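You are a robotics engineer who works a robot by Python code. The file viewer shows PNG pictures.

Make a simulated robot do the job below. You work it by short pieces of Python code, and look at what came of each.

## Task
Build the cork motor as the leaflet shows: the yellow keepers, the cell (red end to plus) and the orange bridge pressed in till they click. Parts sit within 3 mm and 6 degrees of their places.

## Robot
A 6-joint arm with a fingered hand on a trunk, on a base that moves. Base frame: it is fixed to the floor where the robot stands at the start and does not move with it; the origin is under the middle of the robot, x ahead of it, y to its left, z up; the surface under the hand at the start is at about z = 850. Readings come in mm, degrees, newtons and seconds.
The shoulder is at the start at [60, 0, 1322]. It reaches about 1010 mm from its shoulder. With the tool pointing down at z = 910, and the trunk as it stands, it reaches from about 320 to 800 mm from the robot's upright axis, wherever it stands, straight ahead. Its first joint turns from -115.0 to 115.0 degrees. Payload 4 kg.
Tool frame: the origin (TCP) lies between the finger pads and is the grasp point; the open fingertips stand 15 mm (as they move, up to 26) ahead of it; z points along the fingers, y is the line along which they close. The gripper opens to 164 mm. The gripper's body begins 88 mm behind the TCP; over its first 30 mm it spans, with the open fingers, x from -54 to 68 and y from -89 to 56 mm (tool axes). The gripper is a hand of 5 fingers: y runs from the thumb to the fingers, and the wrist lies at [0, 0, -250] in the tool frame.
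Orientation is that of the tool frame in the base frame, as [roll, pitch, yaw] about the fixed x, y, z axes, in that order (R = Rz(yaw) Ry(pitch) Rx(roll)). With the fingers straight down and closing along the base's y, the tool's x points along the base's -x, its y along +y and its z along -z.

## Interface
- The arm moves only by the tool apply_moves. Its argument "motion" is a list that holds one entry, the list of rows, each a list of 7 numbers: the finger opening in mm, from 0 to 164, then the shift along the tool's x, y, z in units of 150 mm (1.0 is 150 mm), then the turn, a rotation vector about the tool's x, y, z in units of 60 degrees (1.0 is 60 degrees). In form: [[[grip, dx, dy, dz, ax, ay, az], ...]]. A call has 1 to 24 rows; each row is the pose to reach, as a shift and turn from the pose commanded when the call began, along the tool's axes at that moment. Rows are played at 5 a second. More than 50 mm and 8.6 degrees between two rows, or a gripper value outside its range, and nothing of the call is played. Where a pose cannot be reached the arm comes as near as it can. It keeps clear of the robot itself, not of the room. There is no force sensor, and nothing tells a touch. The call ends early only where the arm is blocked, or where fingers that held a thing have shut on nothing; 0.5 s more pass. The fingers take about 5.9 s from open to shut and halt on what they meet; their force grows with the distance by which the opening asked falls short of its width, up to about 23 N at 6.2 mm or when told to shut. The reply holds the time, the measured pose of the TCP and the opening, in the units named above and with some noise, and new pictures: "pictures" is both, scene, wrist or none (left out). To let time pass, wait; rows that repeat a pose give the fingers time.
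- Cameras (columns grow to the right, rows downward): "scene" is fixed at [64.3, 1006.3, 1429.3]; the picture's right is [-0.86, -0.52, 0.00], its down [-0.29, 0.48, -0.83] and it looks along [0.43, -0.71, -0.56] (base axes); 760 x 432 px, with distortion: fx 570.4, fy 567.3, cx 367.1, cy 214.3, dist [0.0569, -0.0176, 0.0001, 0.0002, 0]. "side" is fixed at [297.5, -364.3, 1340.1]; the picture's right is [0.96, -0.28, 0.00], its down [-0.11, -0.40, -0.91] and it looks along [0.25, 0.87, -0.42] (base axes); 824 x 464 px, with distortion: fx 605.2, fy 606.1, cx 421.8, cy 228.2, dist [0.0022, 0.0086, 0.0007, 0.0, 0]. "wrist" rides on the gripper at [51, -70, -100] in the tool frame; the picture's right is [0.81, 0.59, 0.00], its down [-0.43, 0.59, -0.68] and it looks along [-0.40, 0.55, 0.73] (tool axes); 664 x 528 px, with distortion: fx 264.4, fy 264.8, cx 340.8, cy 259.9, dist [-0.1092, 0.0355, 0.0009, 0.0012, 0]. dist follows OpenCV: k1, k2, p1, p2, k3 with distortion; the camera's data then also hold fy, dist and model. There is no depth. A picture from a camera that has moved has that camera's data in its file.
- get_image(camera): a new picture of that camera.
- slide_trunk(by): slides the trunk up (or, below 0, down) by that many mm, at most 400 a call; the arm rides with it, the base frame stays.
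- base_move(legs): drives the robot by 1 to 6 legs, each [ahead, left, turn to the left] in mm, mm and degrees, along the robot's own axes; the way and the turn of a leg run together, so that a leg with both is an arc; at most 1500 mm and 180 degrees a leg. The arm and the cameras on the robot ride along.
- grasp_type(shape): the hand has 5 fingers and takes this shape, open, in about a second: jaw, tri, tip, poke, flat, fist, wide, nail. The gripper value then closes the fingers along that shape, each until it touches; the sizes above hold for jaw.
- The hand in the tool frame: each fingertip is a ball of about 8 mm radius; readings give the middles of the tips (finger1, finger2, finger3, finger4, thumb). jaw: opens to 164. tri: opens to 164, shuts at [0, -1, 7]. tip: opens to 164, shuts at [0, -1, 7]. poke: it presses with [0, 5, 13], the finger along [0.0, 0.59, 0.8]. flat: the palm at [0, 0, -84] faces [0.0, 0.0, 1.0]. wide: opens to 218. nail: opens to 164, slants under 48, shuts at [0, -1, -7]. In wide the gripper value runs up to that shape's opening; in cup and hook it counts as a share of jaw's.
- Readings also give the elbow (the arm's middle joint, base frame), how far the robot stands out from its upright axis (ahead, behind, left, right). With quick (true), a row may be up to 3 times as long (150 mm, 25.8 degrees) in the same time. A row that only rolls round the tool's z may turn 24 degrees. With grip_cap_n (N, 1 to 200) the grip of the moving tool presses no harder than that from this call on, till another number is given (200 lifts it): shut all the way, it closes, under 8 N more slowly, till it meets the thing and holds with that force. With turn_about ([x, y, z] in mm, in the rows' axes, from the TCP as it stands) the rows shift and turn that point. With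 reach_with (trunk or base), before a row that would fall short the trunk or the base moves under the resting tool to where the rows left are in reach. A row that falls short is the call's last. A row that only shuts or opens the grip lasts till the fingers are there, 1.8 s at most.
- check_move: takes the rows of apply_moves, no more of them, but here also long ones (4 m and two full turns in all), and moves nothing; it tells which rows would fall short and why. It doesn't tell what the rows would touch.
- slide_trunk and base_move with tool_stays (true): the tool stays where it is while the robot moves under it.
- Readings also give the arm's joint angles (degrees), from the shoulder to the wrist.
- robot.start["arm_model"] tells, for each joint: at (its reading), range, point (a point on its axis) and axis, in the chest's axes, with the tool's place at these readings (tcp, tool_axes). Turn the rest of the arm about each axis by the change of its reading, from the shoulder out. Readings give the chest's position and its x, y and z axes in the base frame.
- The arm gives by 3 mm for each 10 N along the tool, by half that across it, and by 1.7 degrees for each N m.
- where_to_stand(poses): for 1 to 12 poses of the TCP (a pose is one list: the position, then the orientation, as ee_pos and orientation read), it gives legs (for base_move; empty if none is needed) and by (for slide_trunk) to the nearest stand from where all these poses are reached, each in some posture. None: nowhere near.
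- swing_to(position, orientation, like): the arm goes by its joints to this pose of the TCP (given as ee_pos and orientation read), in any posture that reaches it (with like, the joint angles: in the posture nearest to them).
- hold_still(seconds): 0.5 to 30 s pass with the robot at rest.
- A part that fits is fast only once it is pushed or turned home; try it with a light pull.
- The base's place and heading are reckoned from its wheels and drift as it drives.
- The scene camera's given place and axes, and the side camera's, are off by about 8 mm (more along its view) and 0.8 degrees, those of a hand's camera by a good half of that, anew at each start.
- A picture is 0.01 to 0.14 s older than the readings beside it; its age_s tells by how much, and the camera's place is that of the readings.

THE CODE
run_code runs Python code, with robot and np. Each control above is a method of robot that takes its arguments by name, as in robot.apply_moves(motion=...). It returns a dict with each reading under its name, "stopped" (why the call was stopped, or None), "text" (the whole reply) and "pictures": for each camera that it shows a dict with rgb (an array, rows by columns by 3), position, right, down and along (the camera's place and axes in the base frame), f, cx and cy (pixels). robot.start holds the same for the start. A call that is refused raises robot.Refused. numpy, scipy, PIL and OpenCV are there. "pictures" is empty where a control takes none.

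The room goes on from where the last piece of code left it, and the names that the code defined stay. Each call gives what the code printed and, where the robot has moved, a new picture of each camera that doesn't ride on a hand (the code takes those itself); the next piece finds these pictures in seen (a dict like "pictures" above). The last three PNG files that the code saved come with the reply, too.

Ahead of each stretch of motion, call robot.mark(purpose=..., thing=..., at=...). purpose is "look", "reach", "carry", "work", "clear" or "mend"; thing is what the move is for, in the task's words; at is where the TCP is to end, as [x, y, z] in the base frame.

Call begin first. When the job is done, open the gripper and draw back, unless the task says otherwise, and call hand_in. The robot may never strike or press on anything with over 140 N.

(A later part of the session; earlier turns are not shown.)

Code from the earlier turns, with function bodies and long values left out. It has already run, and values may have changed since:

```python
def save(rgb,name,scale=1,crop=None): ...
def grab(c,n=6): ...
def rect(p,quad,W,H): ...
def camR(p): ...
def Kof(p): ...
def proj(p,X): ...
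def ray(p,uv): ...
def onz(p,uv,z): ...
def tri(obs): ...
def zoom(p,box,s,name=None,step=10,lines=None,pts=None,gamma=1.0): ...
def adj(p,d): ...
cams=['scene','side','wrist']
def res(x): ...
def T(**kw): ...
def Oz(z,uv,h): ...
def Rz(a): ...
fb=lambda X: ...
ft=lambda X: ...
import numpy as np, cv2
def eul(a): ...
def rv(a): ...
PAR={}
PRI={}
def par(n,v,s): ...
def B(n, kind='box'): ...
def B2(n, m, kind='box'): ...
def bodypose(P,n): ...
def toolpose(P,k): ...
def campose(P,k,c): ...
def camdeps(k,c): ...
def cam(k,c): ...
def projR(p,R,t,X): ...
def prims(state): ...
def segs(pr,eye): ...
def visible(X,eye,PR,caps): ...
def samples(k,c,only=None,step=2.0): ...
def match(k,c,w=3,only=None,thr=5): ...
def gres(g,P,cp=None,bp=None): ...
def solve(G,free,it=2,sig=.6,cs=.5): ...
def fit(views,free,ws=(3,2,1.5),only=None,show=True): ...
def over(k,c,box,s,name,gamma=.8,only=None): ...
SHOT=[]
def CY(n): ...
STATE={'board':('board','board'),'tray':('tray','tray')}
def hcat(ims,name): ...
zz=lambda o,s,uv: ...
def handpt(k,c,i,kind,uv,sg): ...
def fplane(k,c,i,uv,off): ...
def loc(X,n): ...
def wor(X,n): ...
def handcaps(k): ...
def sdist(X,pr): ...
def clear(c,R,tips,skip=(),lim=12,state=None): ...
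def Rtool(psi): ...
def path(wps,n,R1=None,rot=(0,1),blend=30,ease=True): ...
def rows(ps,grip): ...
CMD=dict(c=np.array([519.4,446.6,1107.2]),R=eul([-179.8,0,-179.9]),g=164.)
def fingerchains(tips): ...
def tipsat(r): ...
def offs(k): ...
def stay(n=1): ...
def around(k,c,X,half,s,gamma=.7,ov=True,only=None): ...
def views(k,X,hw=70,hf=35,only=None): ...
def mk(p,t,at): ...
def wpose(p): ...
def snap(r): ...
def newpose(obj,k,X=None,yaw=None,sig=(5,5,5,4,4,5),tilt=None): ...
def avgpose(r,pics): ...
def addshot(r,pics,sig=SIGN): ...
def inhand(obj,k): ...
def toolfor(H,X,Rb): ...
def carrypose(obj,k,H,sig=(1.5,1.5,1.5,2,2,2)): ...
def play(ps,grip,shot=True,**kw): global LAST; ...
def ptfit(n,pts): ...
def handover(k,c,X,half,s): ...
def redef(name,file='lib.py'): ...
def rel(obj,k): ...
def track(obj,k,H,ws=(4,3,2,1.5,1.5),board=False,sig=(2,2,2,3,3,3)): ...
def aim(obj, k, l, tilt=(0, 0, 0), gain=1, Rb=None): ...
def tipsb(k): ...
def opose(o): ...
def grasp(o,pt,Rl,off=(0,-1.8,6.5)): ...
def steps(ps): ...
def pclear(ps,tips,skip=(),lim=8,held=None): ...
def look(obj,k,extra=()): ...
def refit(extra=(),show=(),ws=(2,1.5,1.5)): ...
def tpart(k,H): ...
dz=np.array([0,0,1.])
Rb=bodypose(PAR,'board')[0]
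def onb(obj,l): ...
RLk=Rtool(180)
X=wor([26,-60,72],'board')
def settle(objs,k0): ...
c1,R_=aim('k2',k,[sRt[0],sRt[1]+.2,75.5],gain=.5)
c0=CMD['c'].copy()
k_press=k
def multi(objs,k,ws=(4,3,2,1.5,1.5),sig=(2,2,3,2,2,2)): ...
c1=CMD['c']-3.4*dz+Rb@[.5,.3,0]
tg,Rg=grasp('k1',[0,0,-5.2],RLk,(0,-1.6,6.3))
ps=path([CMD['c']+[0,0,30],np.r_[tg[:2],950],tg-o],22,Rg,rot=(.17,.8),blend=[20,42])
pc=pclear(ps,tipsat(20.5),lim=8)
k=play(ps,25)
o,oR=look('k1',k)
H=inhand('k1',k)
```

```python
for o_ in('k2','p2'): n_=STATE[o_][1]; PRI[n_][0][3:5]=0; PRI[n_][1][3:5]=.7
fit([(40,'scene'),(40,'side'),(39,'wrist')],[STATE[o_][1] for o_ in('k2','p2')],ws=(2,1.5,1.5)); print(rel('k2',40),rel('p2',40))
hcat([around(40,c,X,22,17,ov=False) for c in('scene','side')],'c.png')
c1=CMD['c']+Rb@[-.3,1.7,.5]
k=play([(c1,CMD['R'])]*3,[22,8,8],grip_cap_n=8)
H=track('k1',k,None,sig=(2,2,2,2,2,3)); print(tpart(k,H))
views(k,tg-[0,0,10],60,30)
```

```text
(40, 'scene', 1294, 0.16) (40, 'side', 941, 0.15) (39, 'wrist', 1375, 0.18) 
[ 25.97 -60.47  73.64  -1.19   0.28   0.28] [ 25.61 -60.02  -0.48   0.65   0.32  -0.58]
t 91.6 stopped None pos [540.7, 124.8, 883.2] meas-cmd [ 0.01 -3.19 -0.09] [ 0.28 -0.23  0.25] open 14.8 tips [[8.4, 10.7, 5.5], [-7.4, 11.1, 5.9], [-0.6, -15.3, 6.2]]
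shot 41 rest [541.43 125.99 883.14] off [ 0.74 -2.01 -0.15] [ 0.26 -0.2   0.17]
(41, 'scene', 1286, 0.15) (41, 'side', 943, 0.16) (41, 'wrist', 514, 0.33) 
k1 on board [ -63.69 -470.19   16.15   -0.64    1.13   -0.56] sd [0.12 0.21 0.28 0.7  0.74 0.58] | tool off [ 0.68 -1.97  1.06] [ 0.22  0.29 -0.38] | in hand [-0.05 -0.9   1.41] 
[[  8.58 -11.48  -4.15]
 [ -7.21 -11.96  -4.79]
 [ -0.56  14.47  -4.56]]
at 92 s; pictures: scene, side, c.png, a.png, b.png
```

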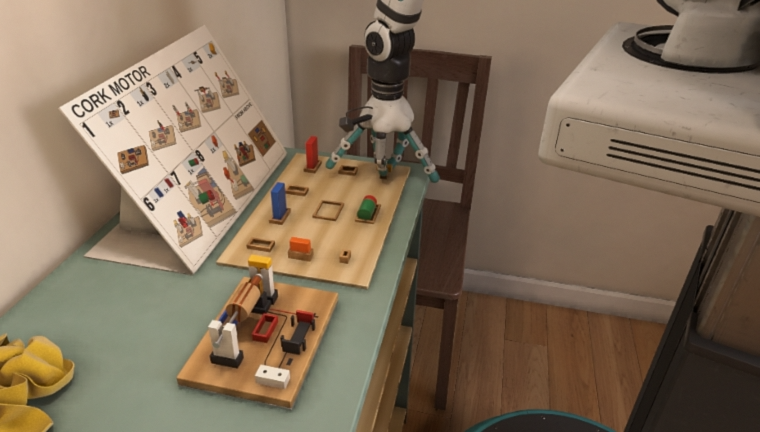

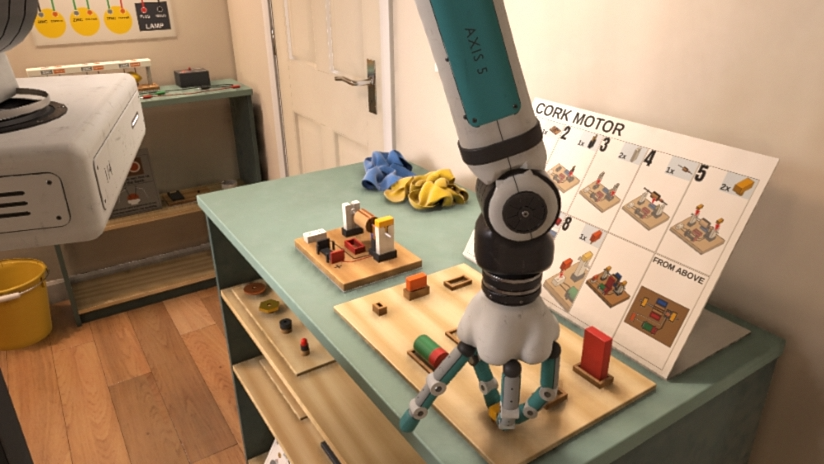

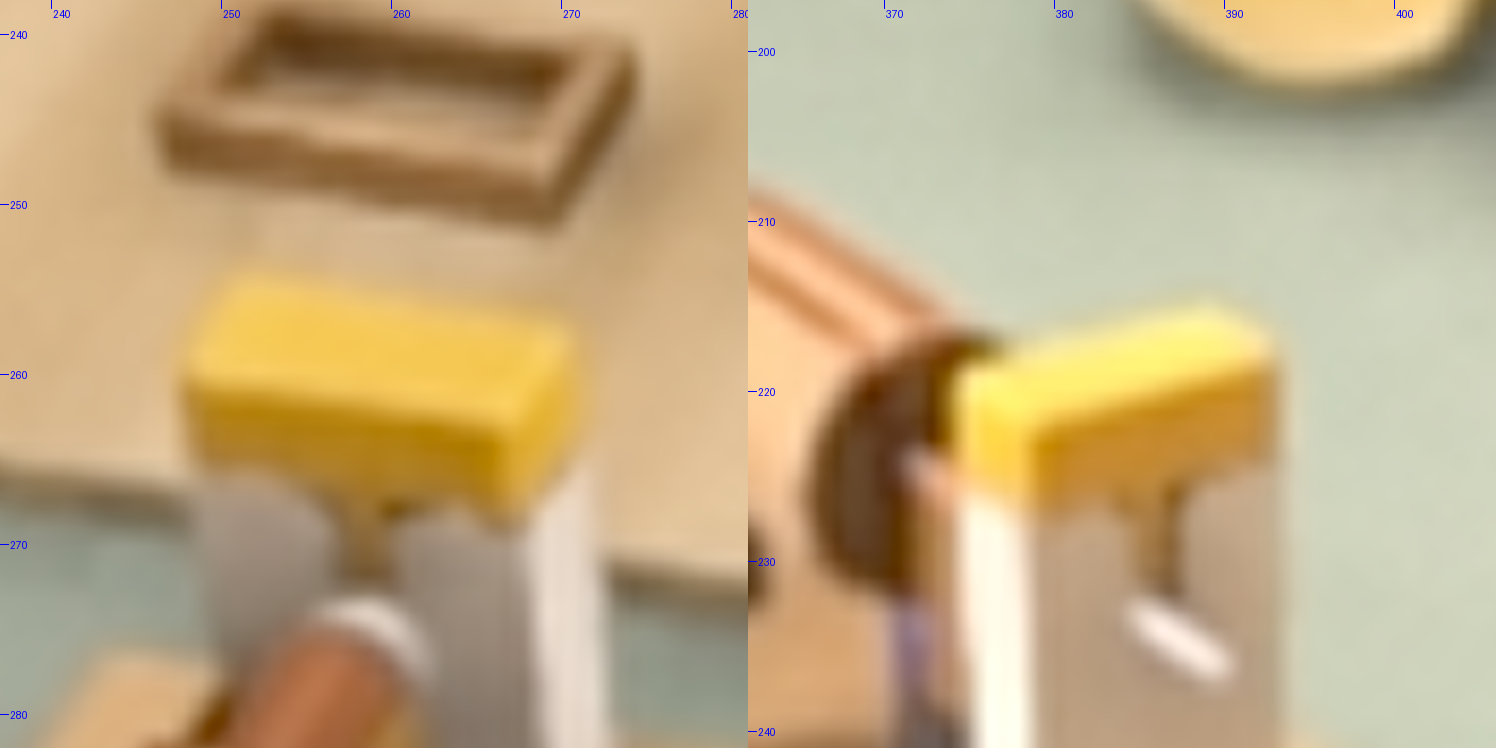

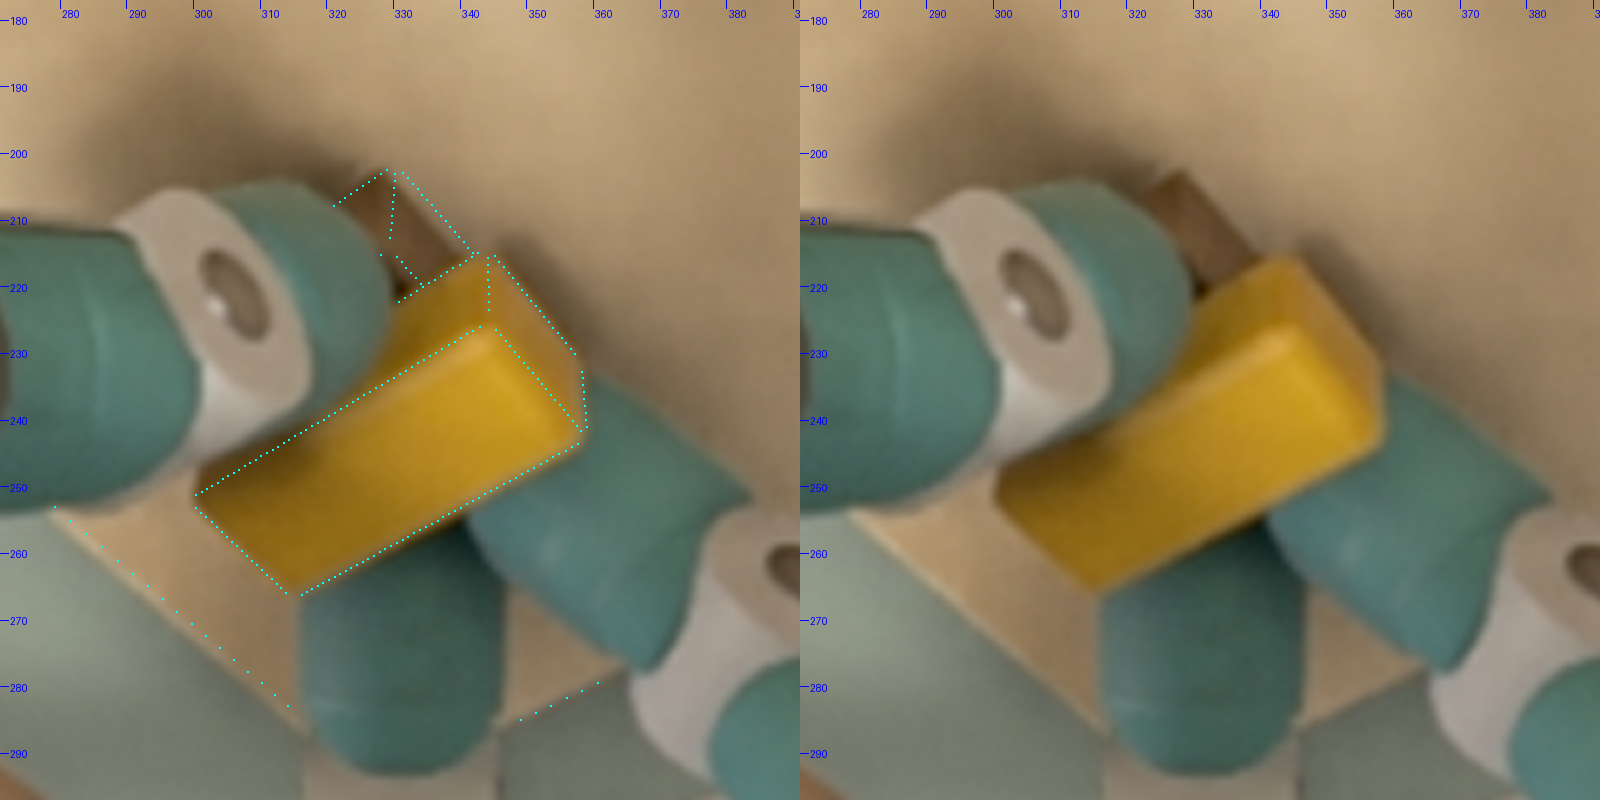

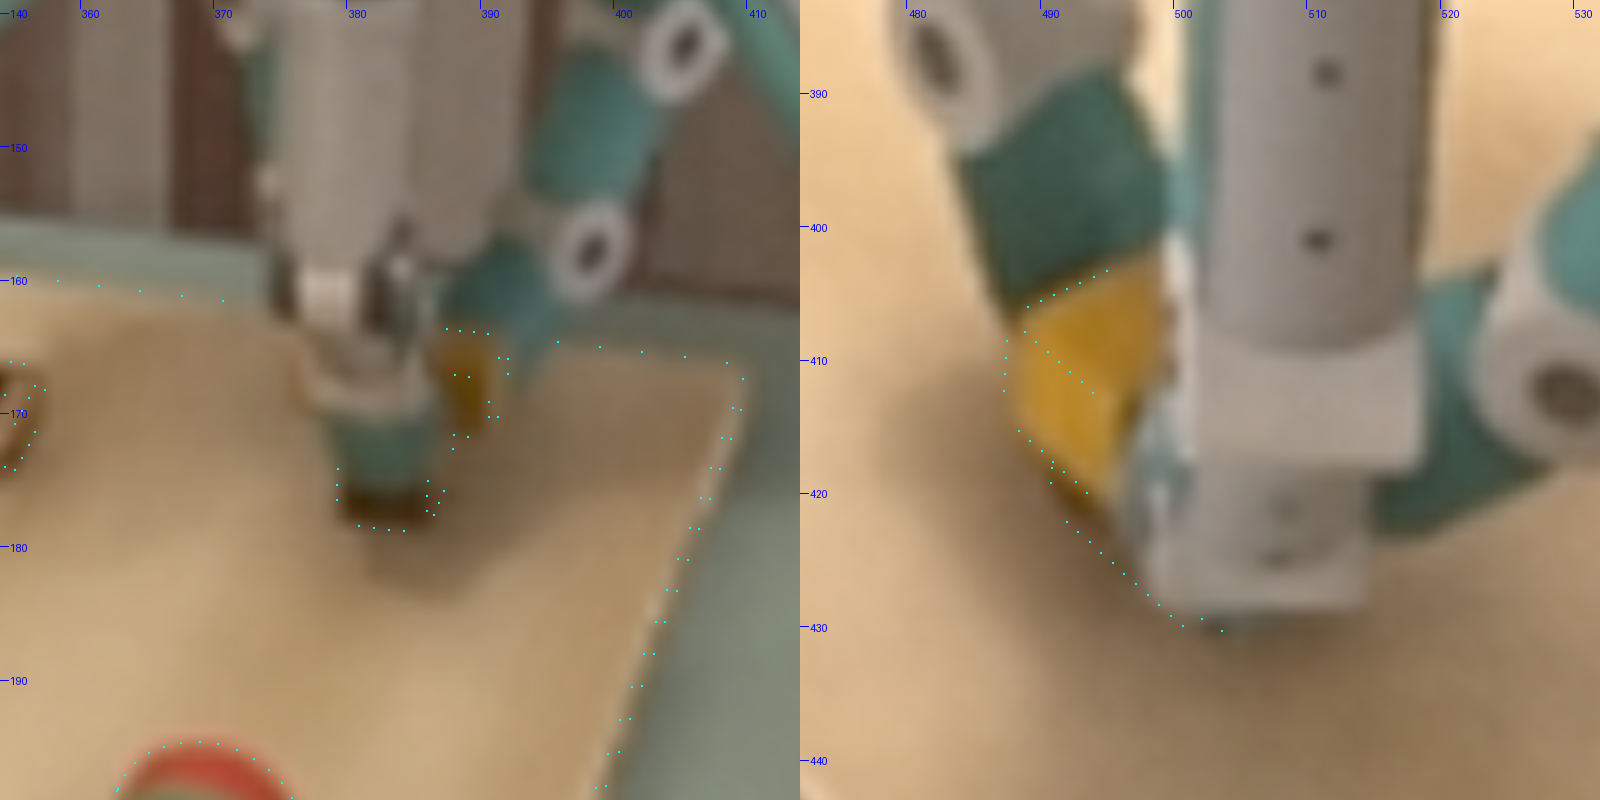

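```python
sLt=onb('p1',[0,0,62.2])
Hn=(np.diag([1.,-1,-1]),np.array([.5,-1.6,.5]))
tg,Rg=toolfor(Hn,wor([sLt[0],sLt[1],90],'board'),Rb); o=np.array([.5,-1.5,-.6])
ps=path([CMD['c']+[0,0,92],tg+[0,0,22],tg-o],24,Rg,rot=(.3,.8),blend=[70,20]); pc=pclear(ps,SHOT[k]['tips'],['k1','tray'],22,('k1',Hn)); print(steps(ps),pc)
assert min([d[0] for key,d in pc]+[9])>2 and steps(ps)[0]<49
mk('carry','yellow keeper',tg-[0,0,17])
k=play(ps,8)
H=track('k1',k,Hn,sig=(1,1,1,1.5,1.5,2)); print(tpart(k,H))
multi(['p1','rotor'],k,ws=(2,1.5),sig=(1,1,.3,.4,.4,1)); sLt=onb('p1',[0,0,62.2]); print(sLt,onb('k1',[0,0,-20]))
X=wor([26,60,72],'board')
views(k,X,60,28)
```

```text
(np.float64(38.4), np.float64(0.0)) [((2, 'p1', 0), (15.5, 23)), ((1, 'p1', 0), (15.7, 23)), ((2, 'p1', 2), (15.8, 23)), ((1, 'p1', 2), (16.0, 23)), ((4, 'p1', 0), (16.4, 23)), ((4, 'p1', 2), (16.4, 23)), (('k1', 'p1', 0), (18.0, 23)), (('k1', 'p1', 2), (18.1, 23)), ((2, 'p1', 1), (19.5, 23)), ((4, 'p1', 1), (19.7, 23)), ((1, 'p1', 1), (19.7, 23)), (('k1', 'p1', 1), (21.6, 23))]
t 96.9 stopped None pos [471.6, 659.6, 957.6] meas-cmd [-1.81 -0.55 -0.34] [ 0.16 -0.15  0.42] open 14.0 tips [[8.4, 10.7, 5.5], [-7.4, 11.1, 5.9], [-0.6, -15.3, 6.2]]
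shot 42 rest [472.14 659.45 957.6 ] off [-1.28 -0.7  -0.34] [ 0.15 -0.16  0.34]
(42, 'scene', 1054, 0.16) (42, 'side', 1368, 0.13) (42, 'wrist', 731, 0.16) 
k1 on board [24.46 61.76 89.72 -0.13  0.36 -1.15] sd [0.13 0.22 0.29 0.7  0.87 0.63] | tool off [-0.67 -0.36 -0.9 ] [ 0.15 -0.06  0.3 ] | in hand [ 0.37 -1.89  0.49] [-0.25 -0.43  1.42]
[[  8.38 -12.37  -5.01]
 [ -7.4  -13.16  -5.53]
 [ -1.26  13.41  -5.66]]
p1 [25.41 60.4   0.02  0.73  0.02 -0.1 ]
rotor [25.24 -0.07 48.33 -0.02  0.21  0.04]
tool off [-0.68 -0.38 -0.91]
[25.43 59.61 62.21] [24.34 61.72 69.72]
at 97 s; pictures: scene, side, a.png, b.png
```

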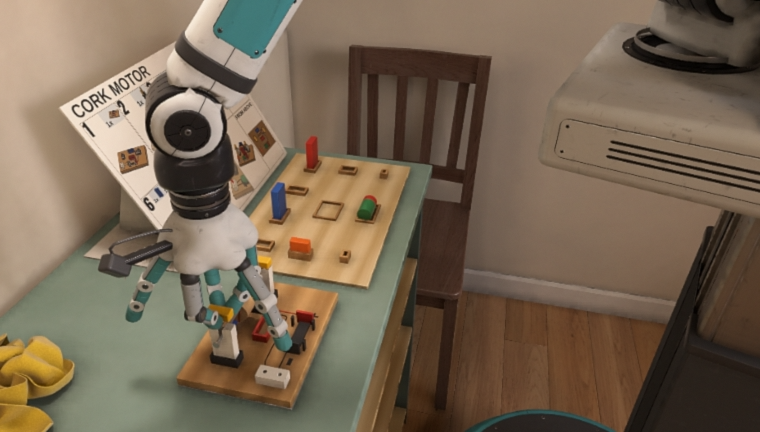

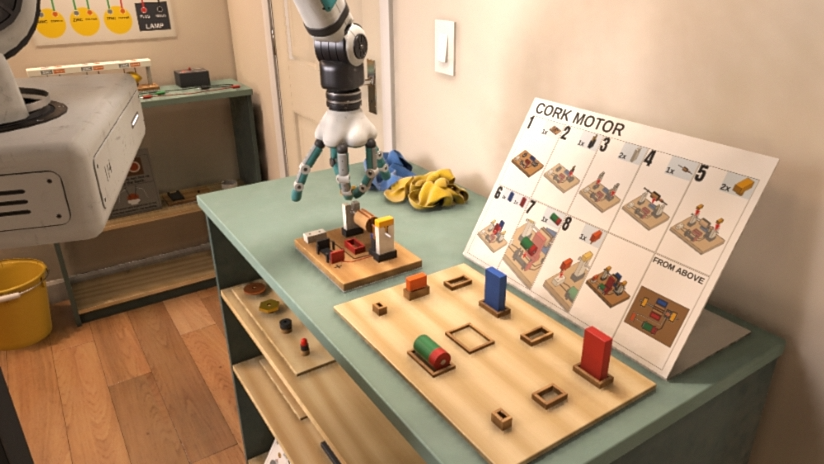

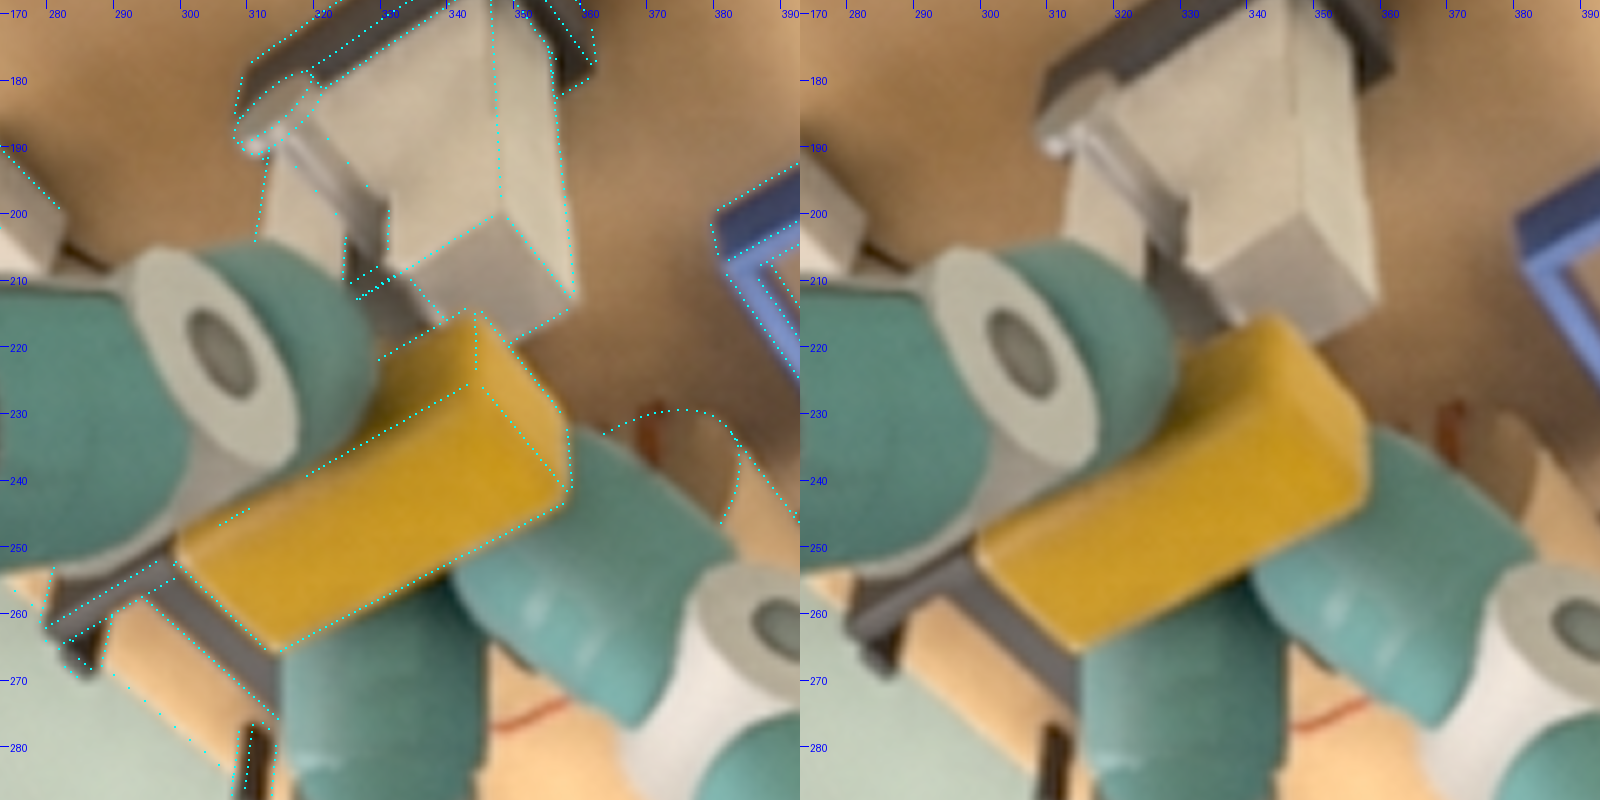

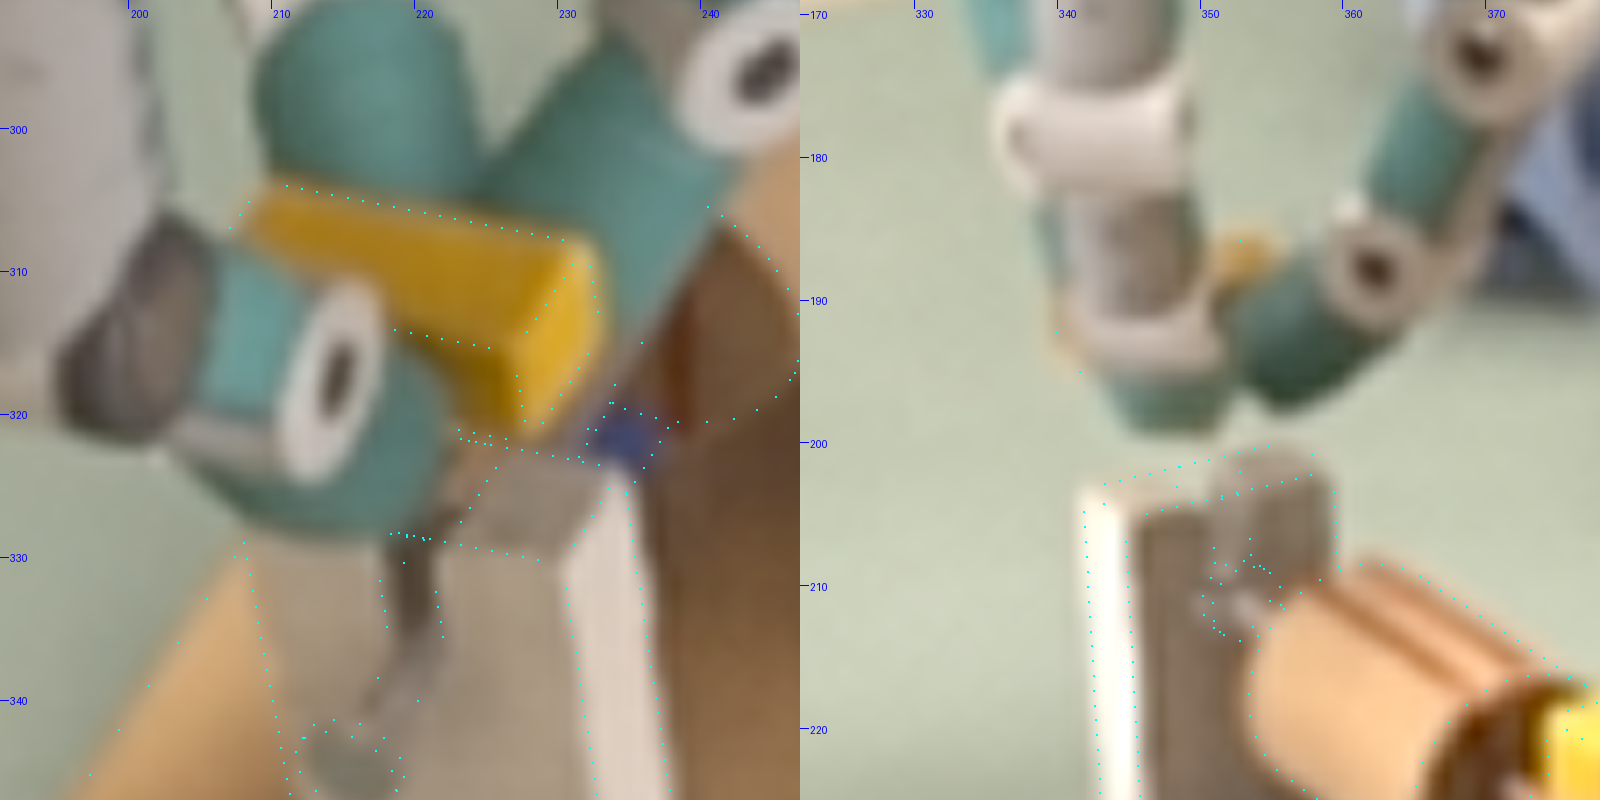

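```python
cur=rel('k1',k); l=cur[:2]+.75*(sLt[:2]-cur[:2])
c1,R_=aim('k1',k,[l[0],l[1],86],gain=.7)
k=play([(c1+2*dz,R_),(c1-1*dz,R_),(c1-4*dz,R_),(c1-7*dz,R_),(c1-9.5*dz,R_)],8)
H=track('k1',k,H,sig=(1,1,1,1.5,1.5,2)); print(tpart(k,H))
multi(['p1'],k,ws=(2,1.5),sig=(1,1,.3,1,1,1)); print(onb('p1',[0,0,62.2]))
views(k,X,60,28)
```

```text
t 98.1 stopped None pos [472.9, 657.1, 944.3] meas-cmd [-1.7  -1.72 -0.41] [-0.16  0.23  0.02] open 13.7 tips [[8.4, 10.7, 5.5], [-7.4, 11.1, 5.9], [-0.6, -15.3, 6.2]]
shot 43 rest [473.87 657.82 944.22] off [-0.73 -0.99 -0.5 ] [-0.09  0.15 -0.  ]
(43, 'scene', 1034, 0.17) (43, 'side', 1358, 0.13) (43, 'wrist', 718, 0.15) 
k1 on board [25.81 59.52 76.78  0.18  1.09 -1.17] sd [0.13 0.22 0.29 0.7  0.9  0.64] | tool off [ 0.04 -0.77 -0.56] [-0.08  0.21 -0.03] | in hand [ 0.43 -1.86  0.53] [ 0.37 -0.65  0.5 ]
[[  8.48 -12.29  -4.79]
 [ -7.29 -13.22  -5.49]
 [ -1.37  13.39  -5.72]]
p1 [25.07 60.72 -0.11  0.88  0.34 -0.02]
tool off [ 0.02 -0.76 -0.58]
[25.44 59.76 62.08]
at 98 s; pictures: scene, side, a.png, b.png
```

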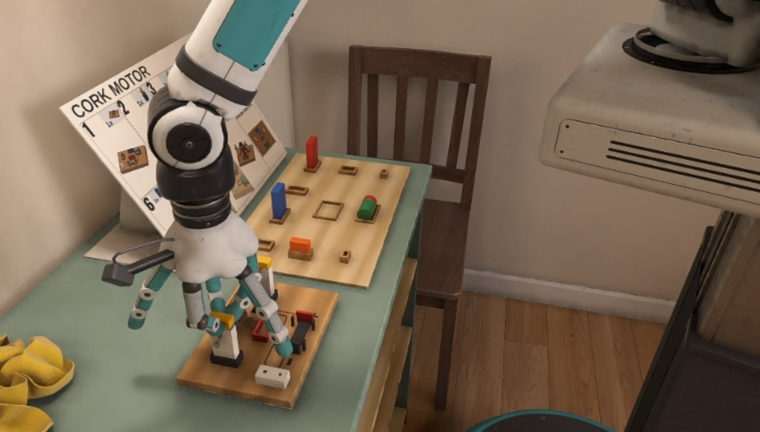

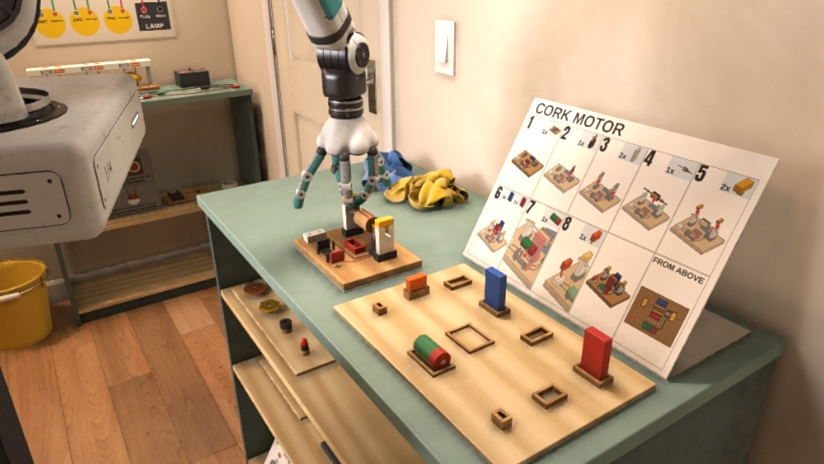

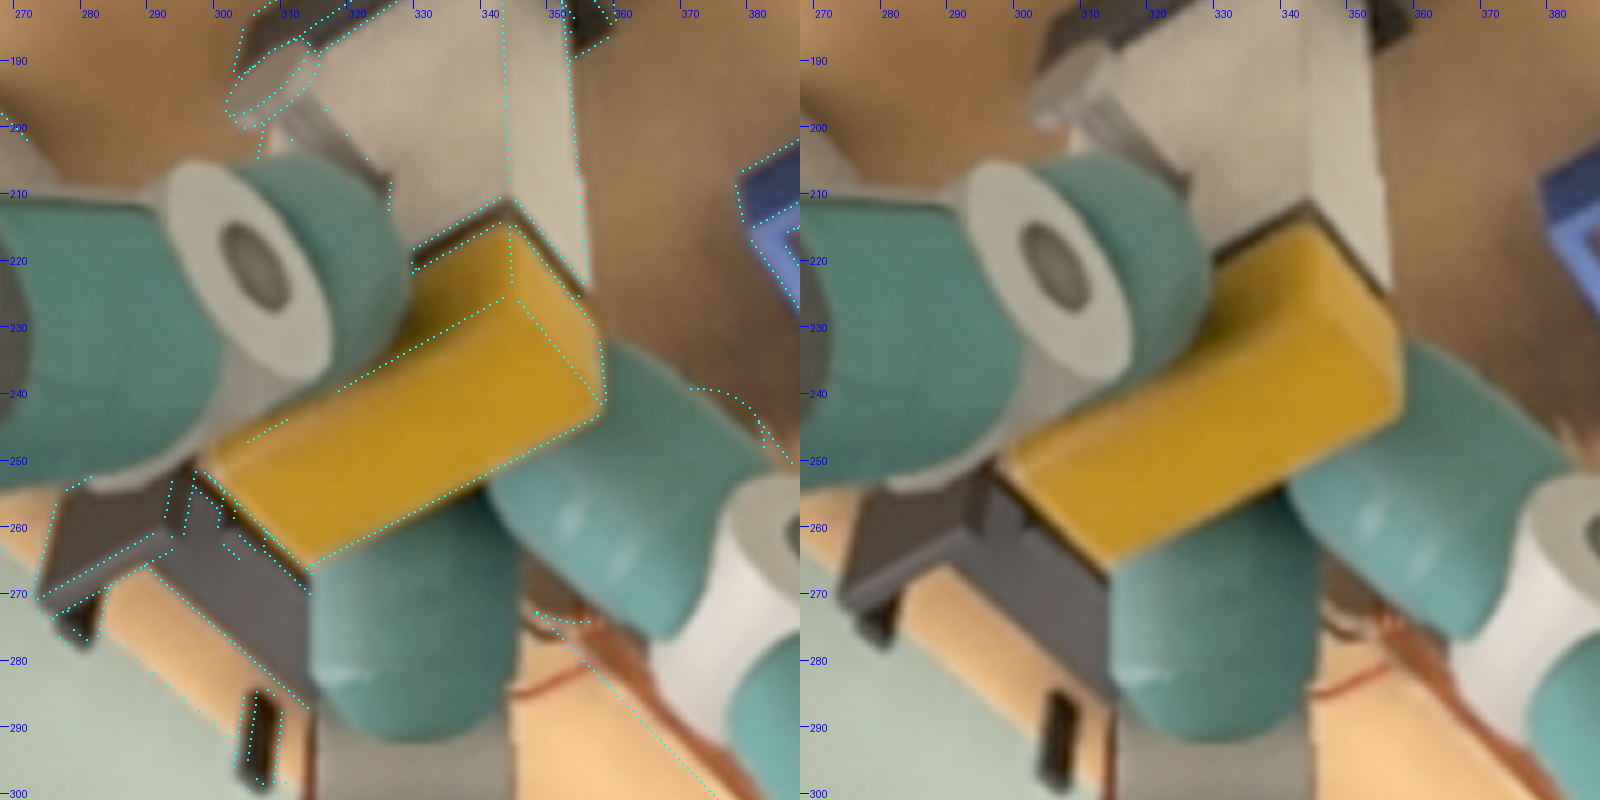

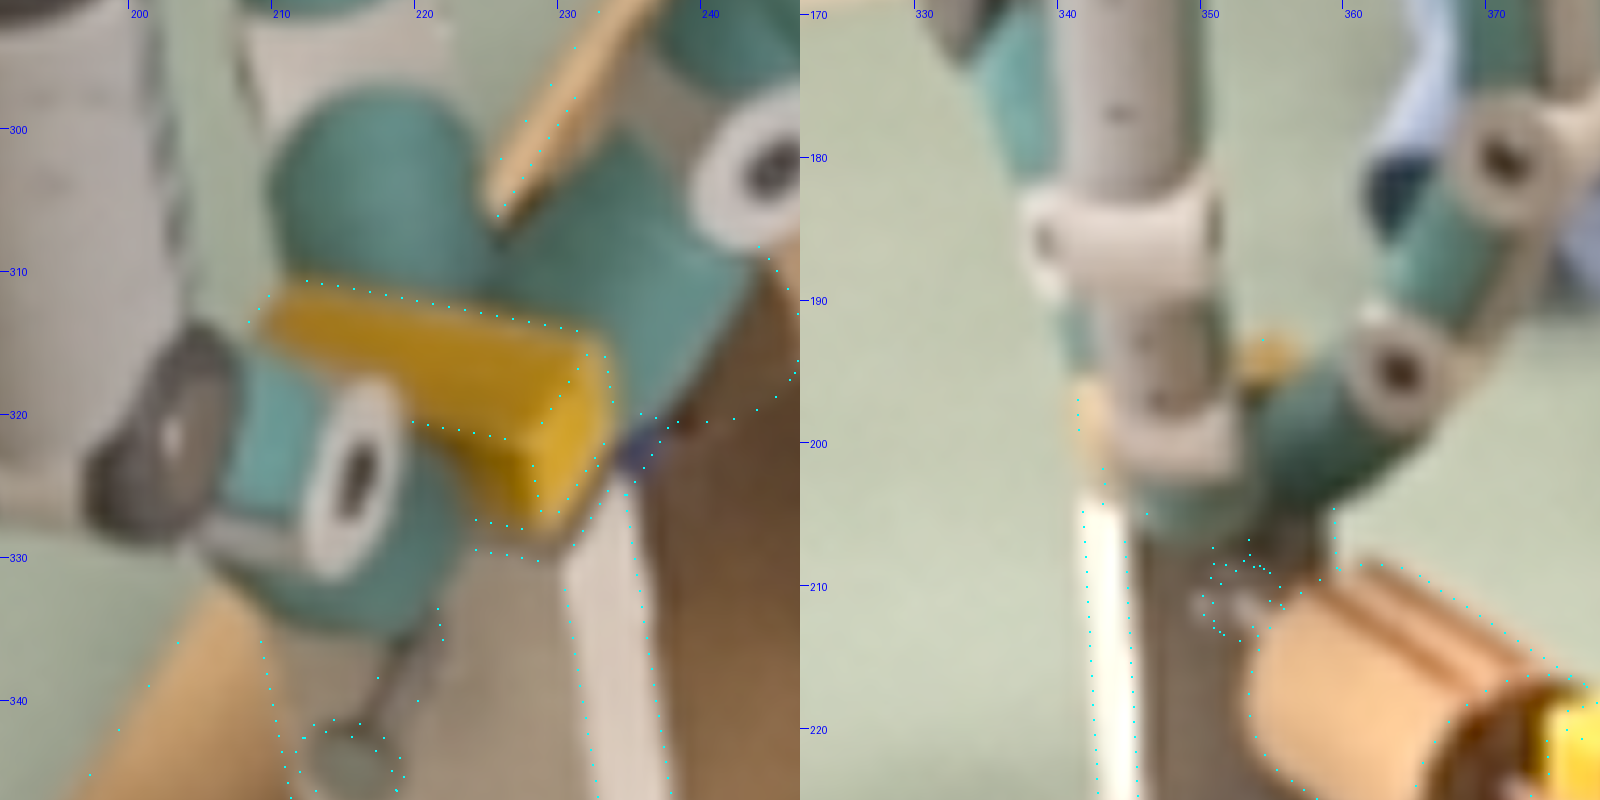

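```python
import inspect
c0=CMD['c'].copy(); R_=CMD['R'].copy()
cP=c0-dz*8.5
mk('work','yellow keeper (left post)',cP)
ps=[(c0-dz*d,R_) for d in (1.5,3,4.5,6,7.3,8.5,8.5)]
print(steps(ps))
k=play(ps,8,grip_cap_n=13)
newpose('k1',k,wor([25.6,59.6,73.4],'board'))
multi(['k1'],k)
print(inhand('k1',k)[1],H[1])
views(k,X,70,35)
```

```text
(np.float64(1.5), np.float64(0.0))
t 99.6 stopped None pos [473.9, 658.8, 939.5] meas-cmd [-0.7  -0.02  3.29] [-0.    0.07  0.02] open 13.7 tips [[7.8, 9.7, 5.8], [-7.0, 10.1, 6.1], [0.2, -13.8, 5.6]]
shot 44 rest [474.55 659.   939.72] off [-0.05  0.18  3.51] [0.01 0.04 0.02]
k1 [25.62 59.86 73.41 -0.04  2.31 -1.82]
tool off [-0.25 -0.56  3.5 ]
[ 0.45 -1.91 -0.53] [ 0.43 -1.86  0.53]
at 100 s; pictures: scene, side, a.png, b.png
```

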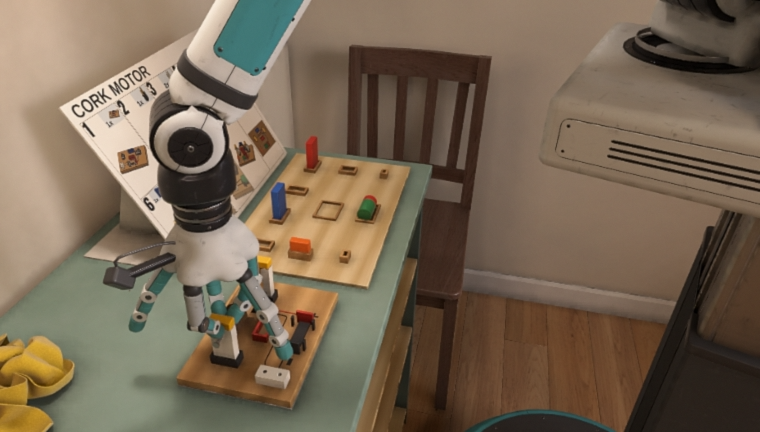

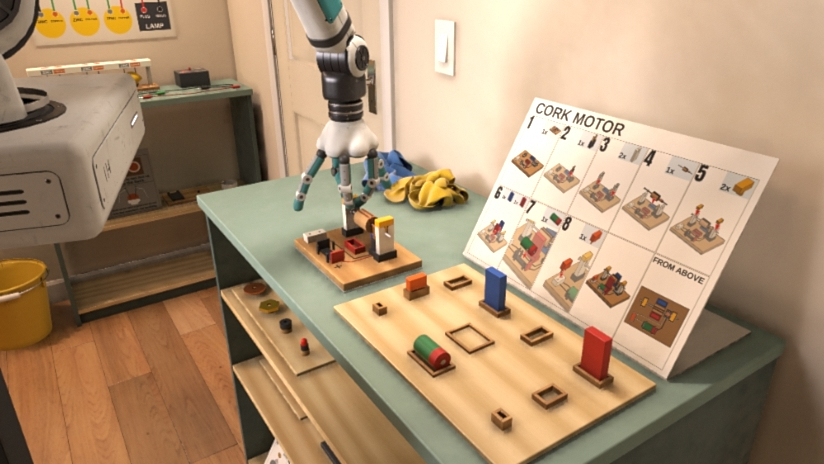

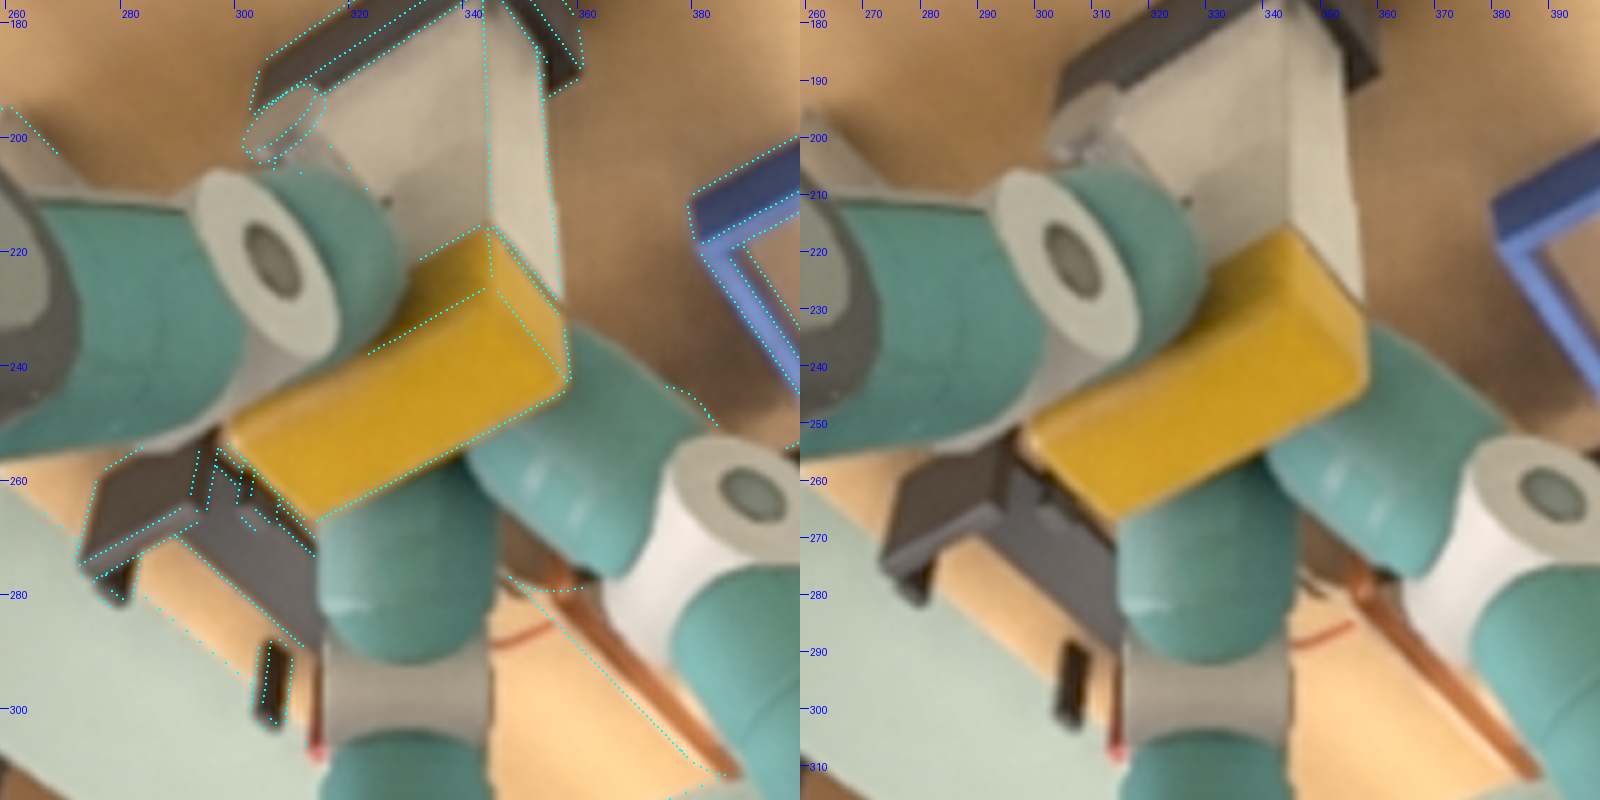

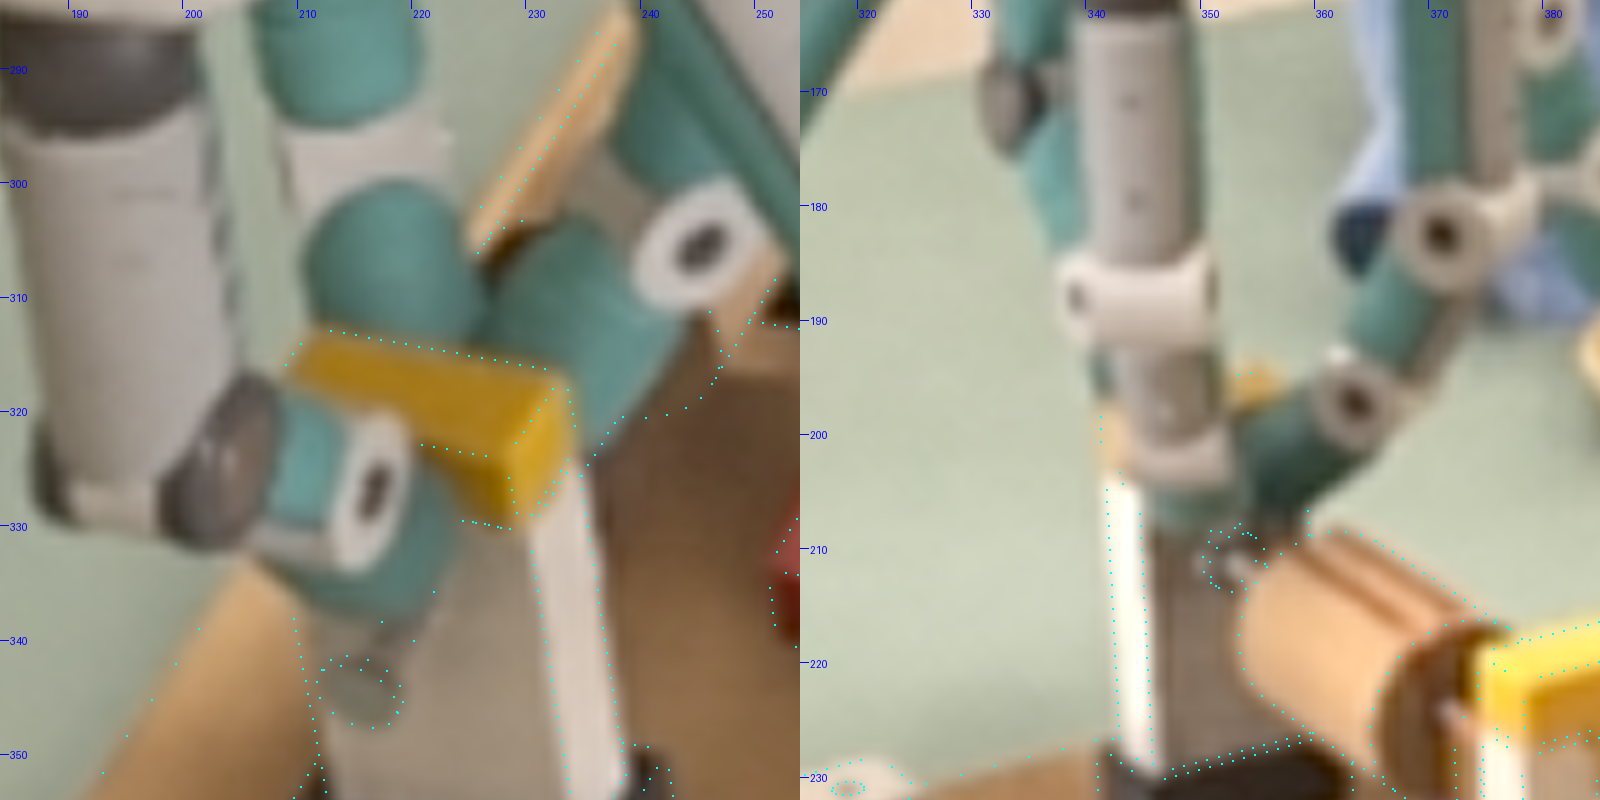

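```python
H=inhand('k1',k)
S_p1,S_rot,S_k1=STATE['p1'],STATE['rotor'],STATE['k1']
c1=CMD['c'].copy()
mk('work','yellow keeper (left post)',c1+dz*7.5)
ps=[(c1+dz*d,R_) for d in (2.5,5,7.5)]
k=play(ps,8,grip_cap_n=8)
for o_,d_ in (('k1',3),('p1',1.5),('rotor',0.7)):
    newpose(o_,k,PAR[STATE[o_][1]][:3]+dz*d_)
multi(['k1','p1','rotor'],k)
print(inhand('k1',k)[1],H[1])
print('p1 before',loc(PAR[S_p1[1]][:3],'board') if True else '')
views(k,wor([26,60,50],'board'),90,45)
```

```text
t 100.6 stopped None pos [475.0, 658.7, 943.2] meas-cmd [ 0.4  -0.12 -0.51] [-0.26  0.2   0.12] open 13.7 tips [[7.5, 10.9, 6.0], [-8.0, 10.2, 6.1], [-0.6, -15.2, 5.2]]
shot 45 rest [475.65 658.73 943.26] off [ 1.06 -0.08 -0.45] [-0.15  0.2   0.08]
k1 [26.4  59.61 74.95  0.24  2.98 -2.22]
p1 [25.14 61.3   0.87  1.67  0.92 -0.12]
rotor [26.35  0.43 48.39  1.13  0.21  0.44]
tool off [ 0.54 -0.38 -1.17]
[ 0.42 -1.71  0.75] [ 0.45 -1.91 -0.53]
p1 before [25.07 60.72 -0.11]
at 101 s; pictures: scene, side, a.png, b.png
```

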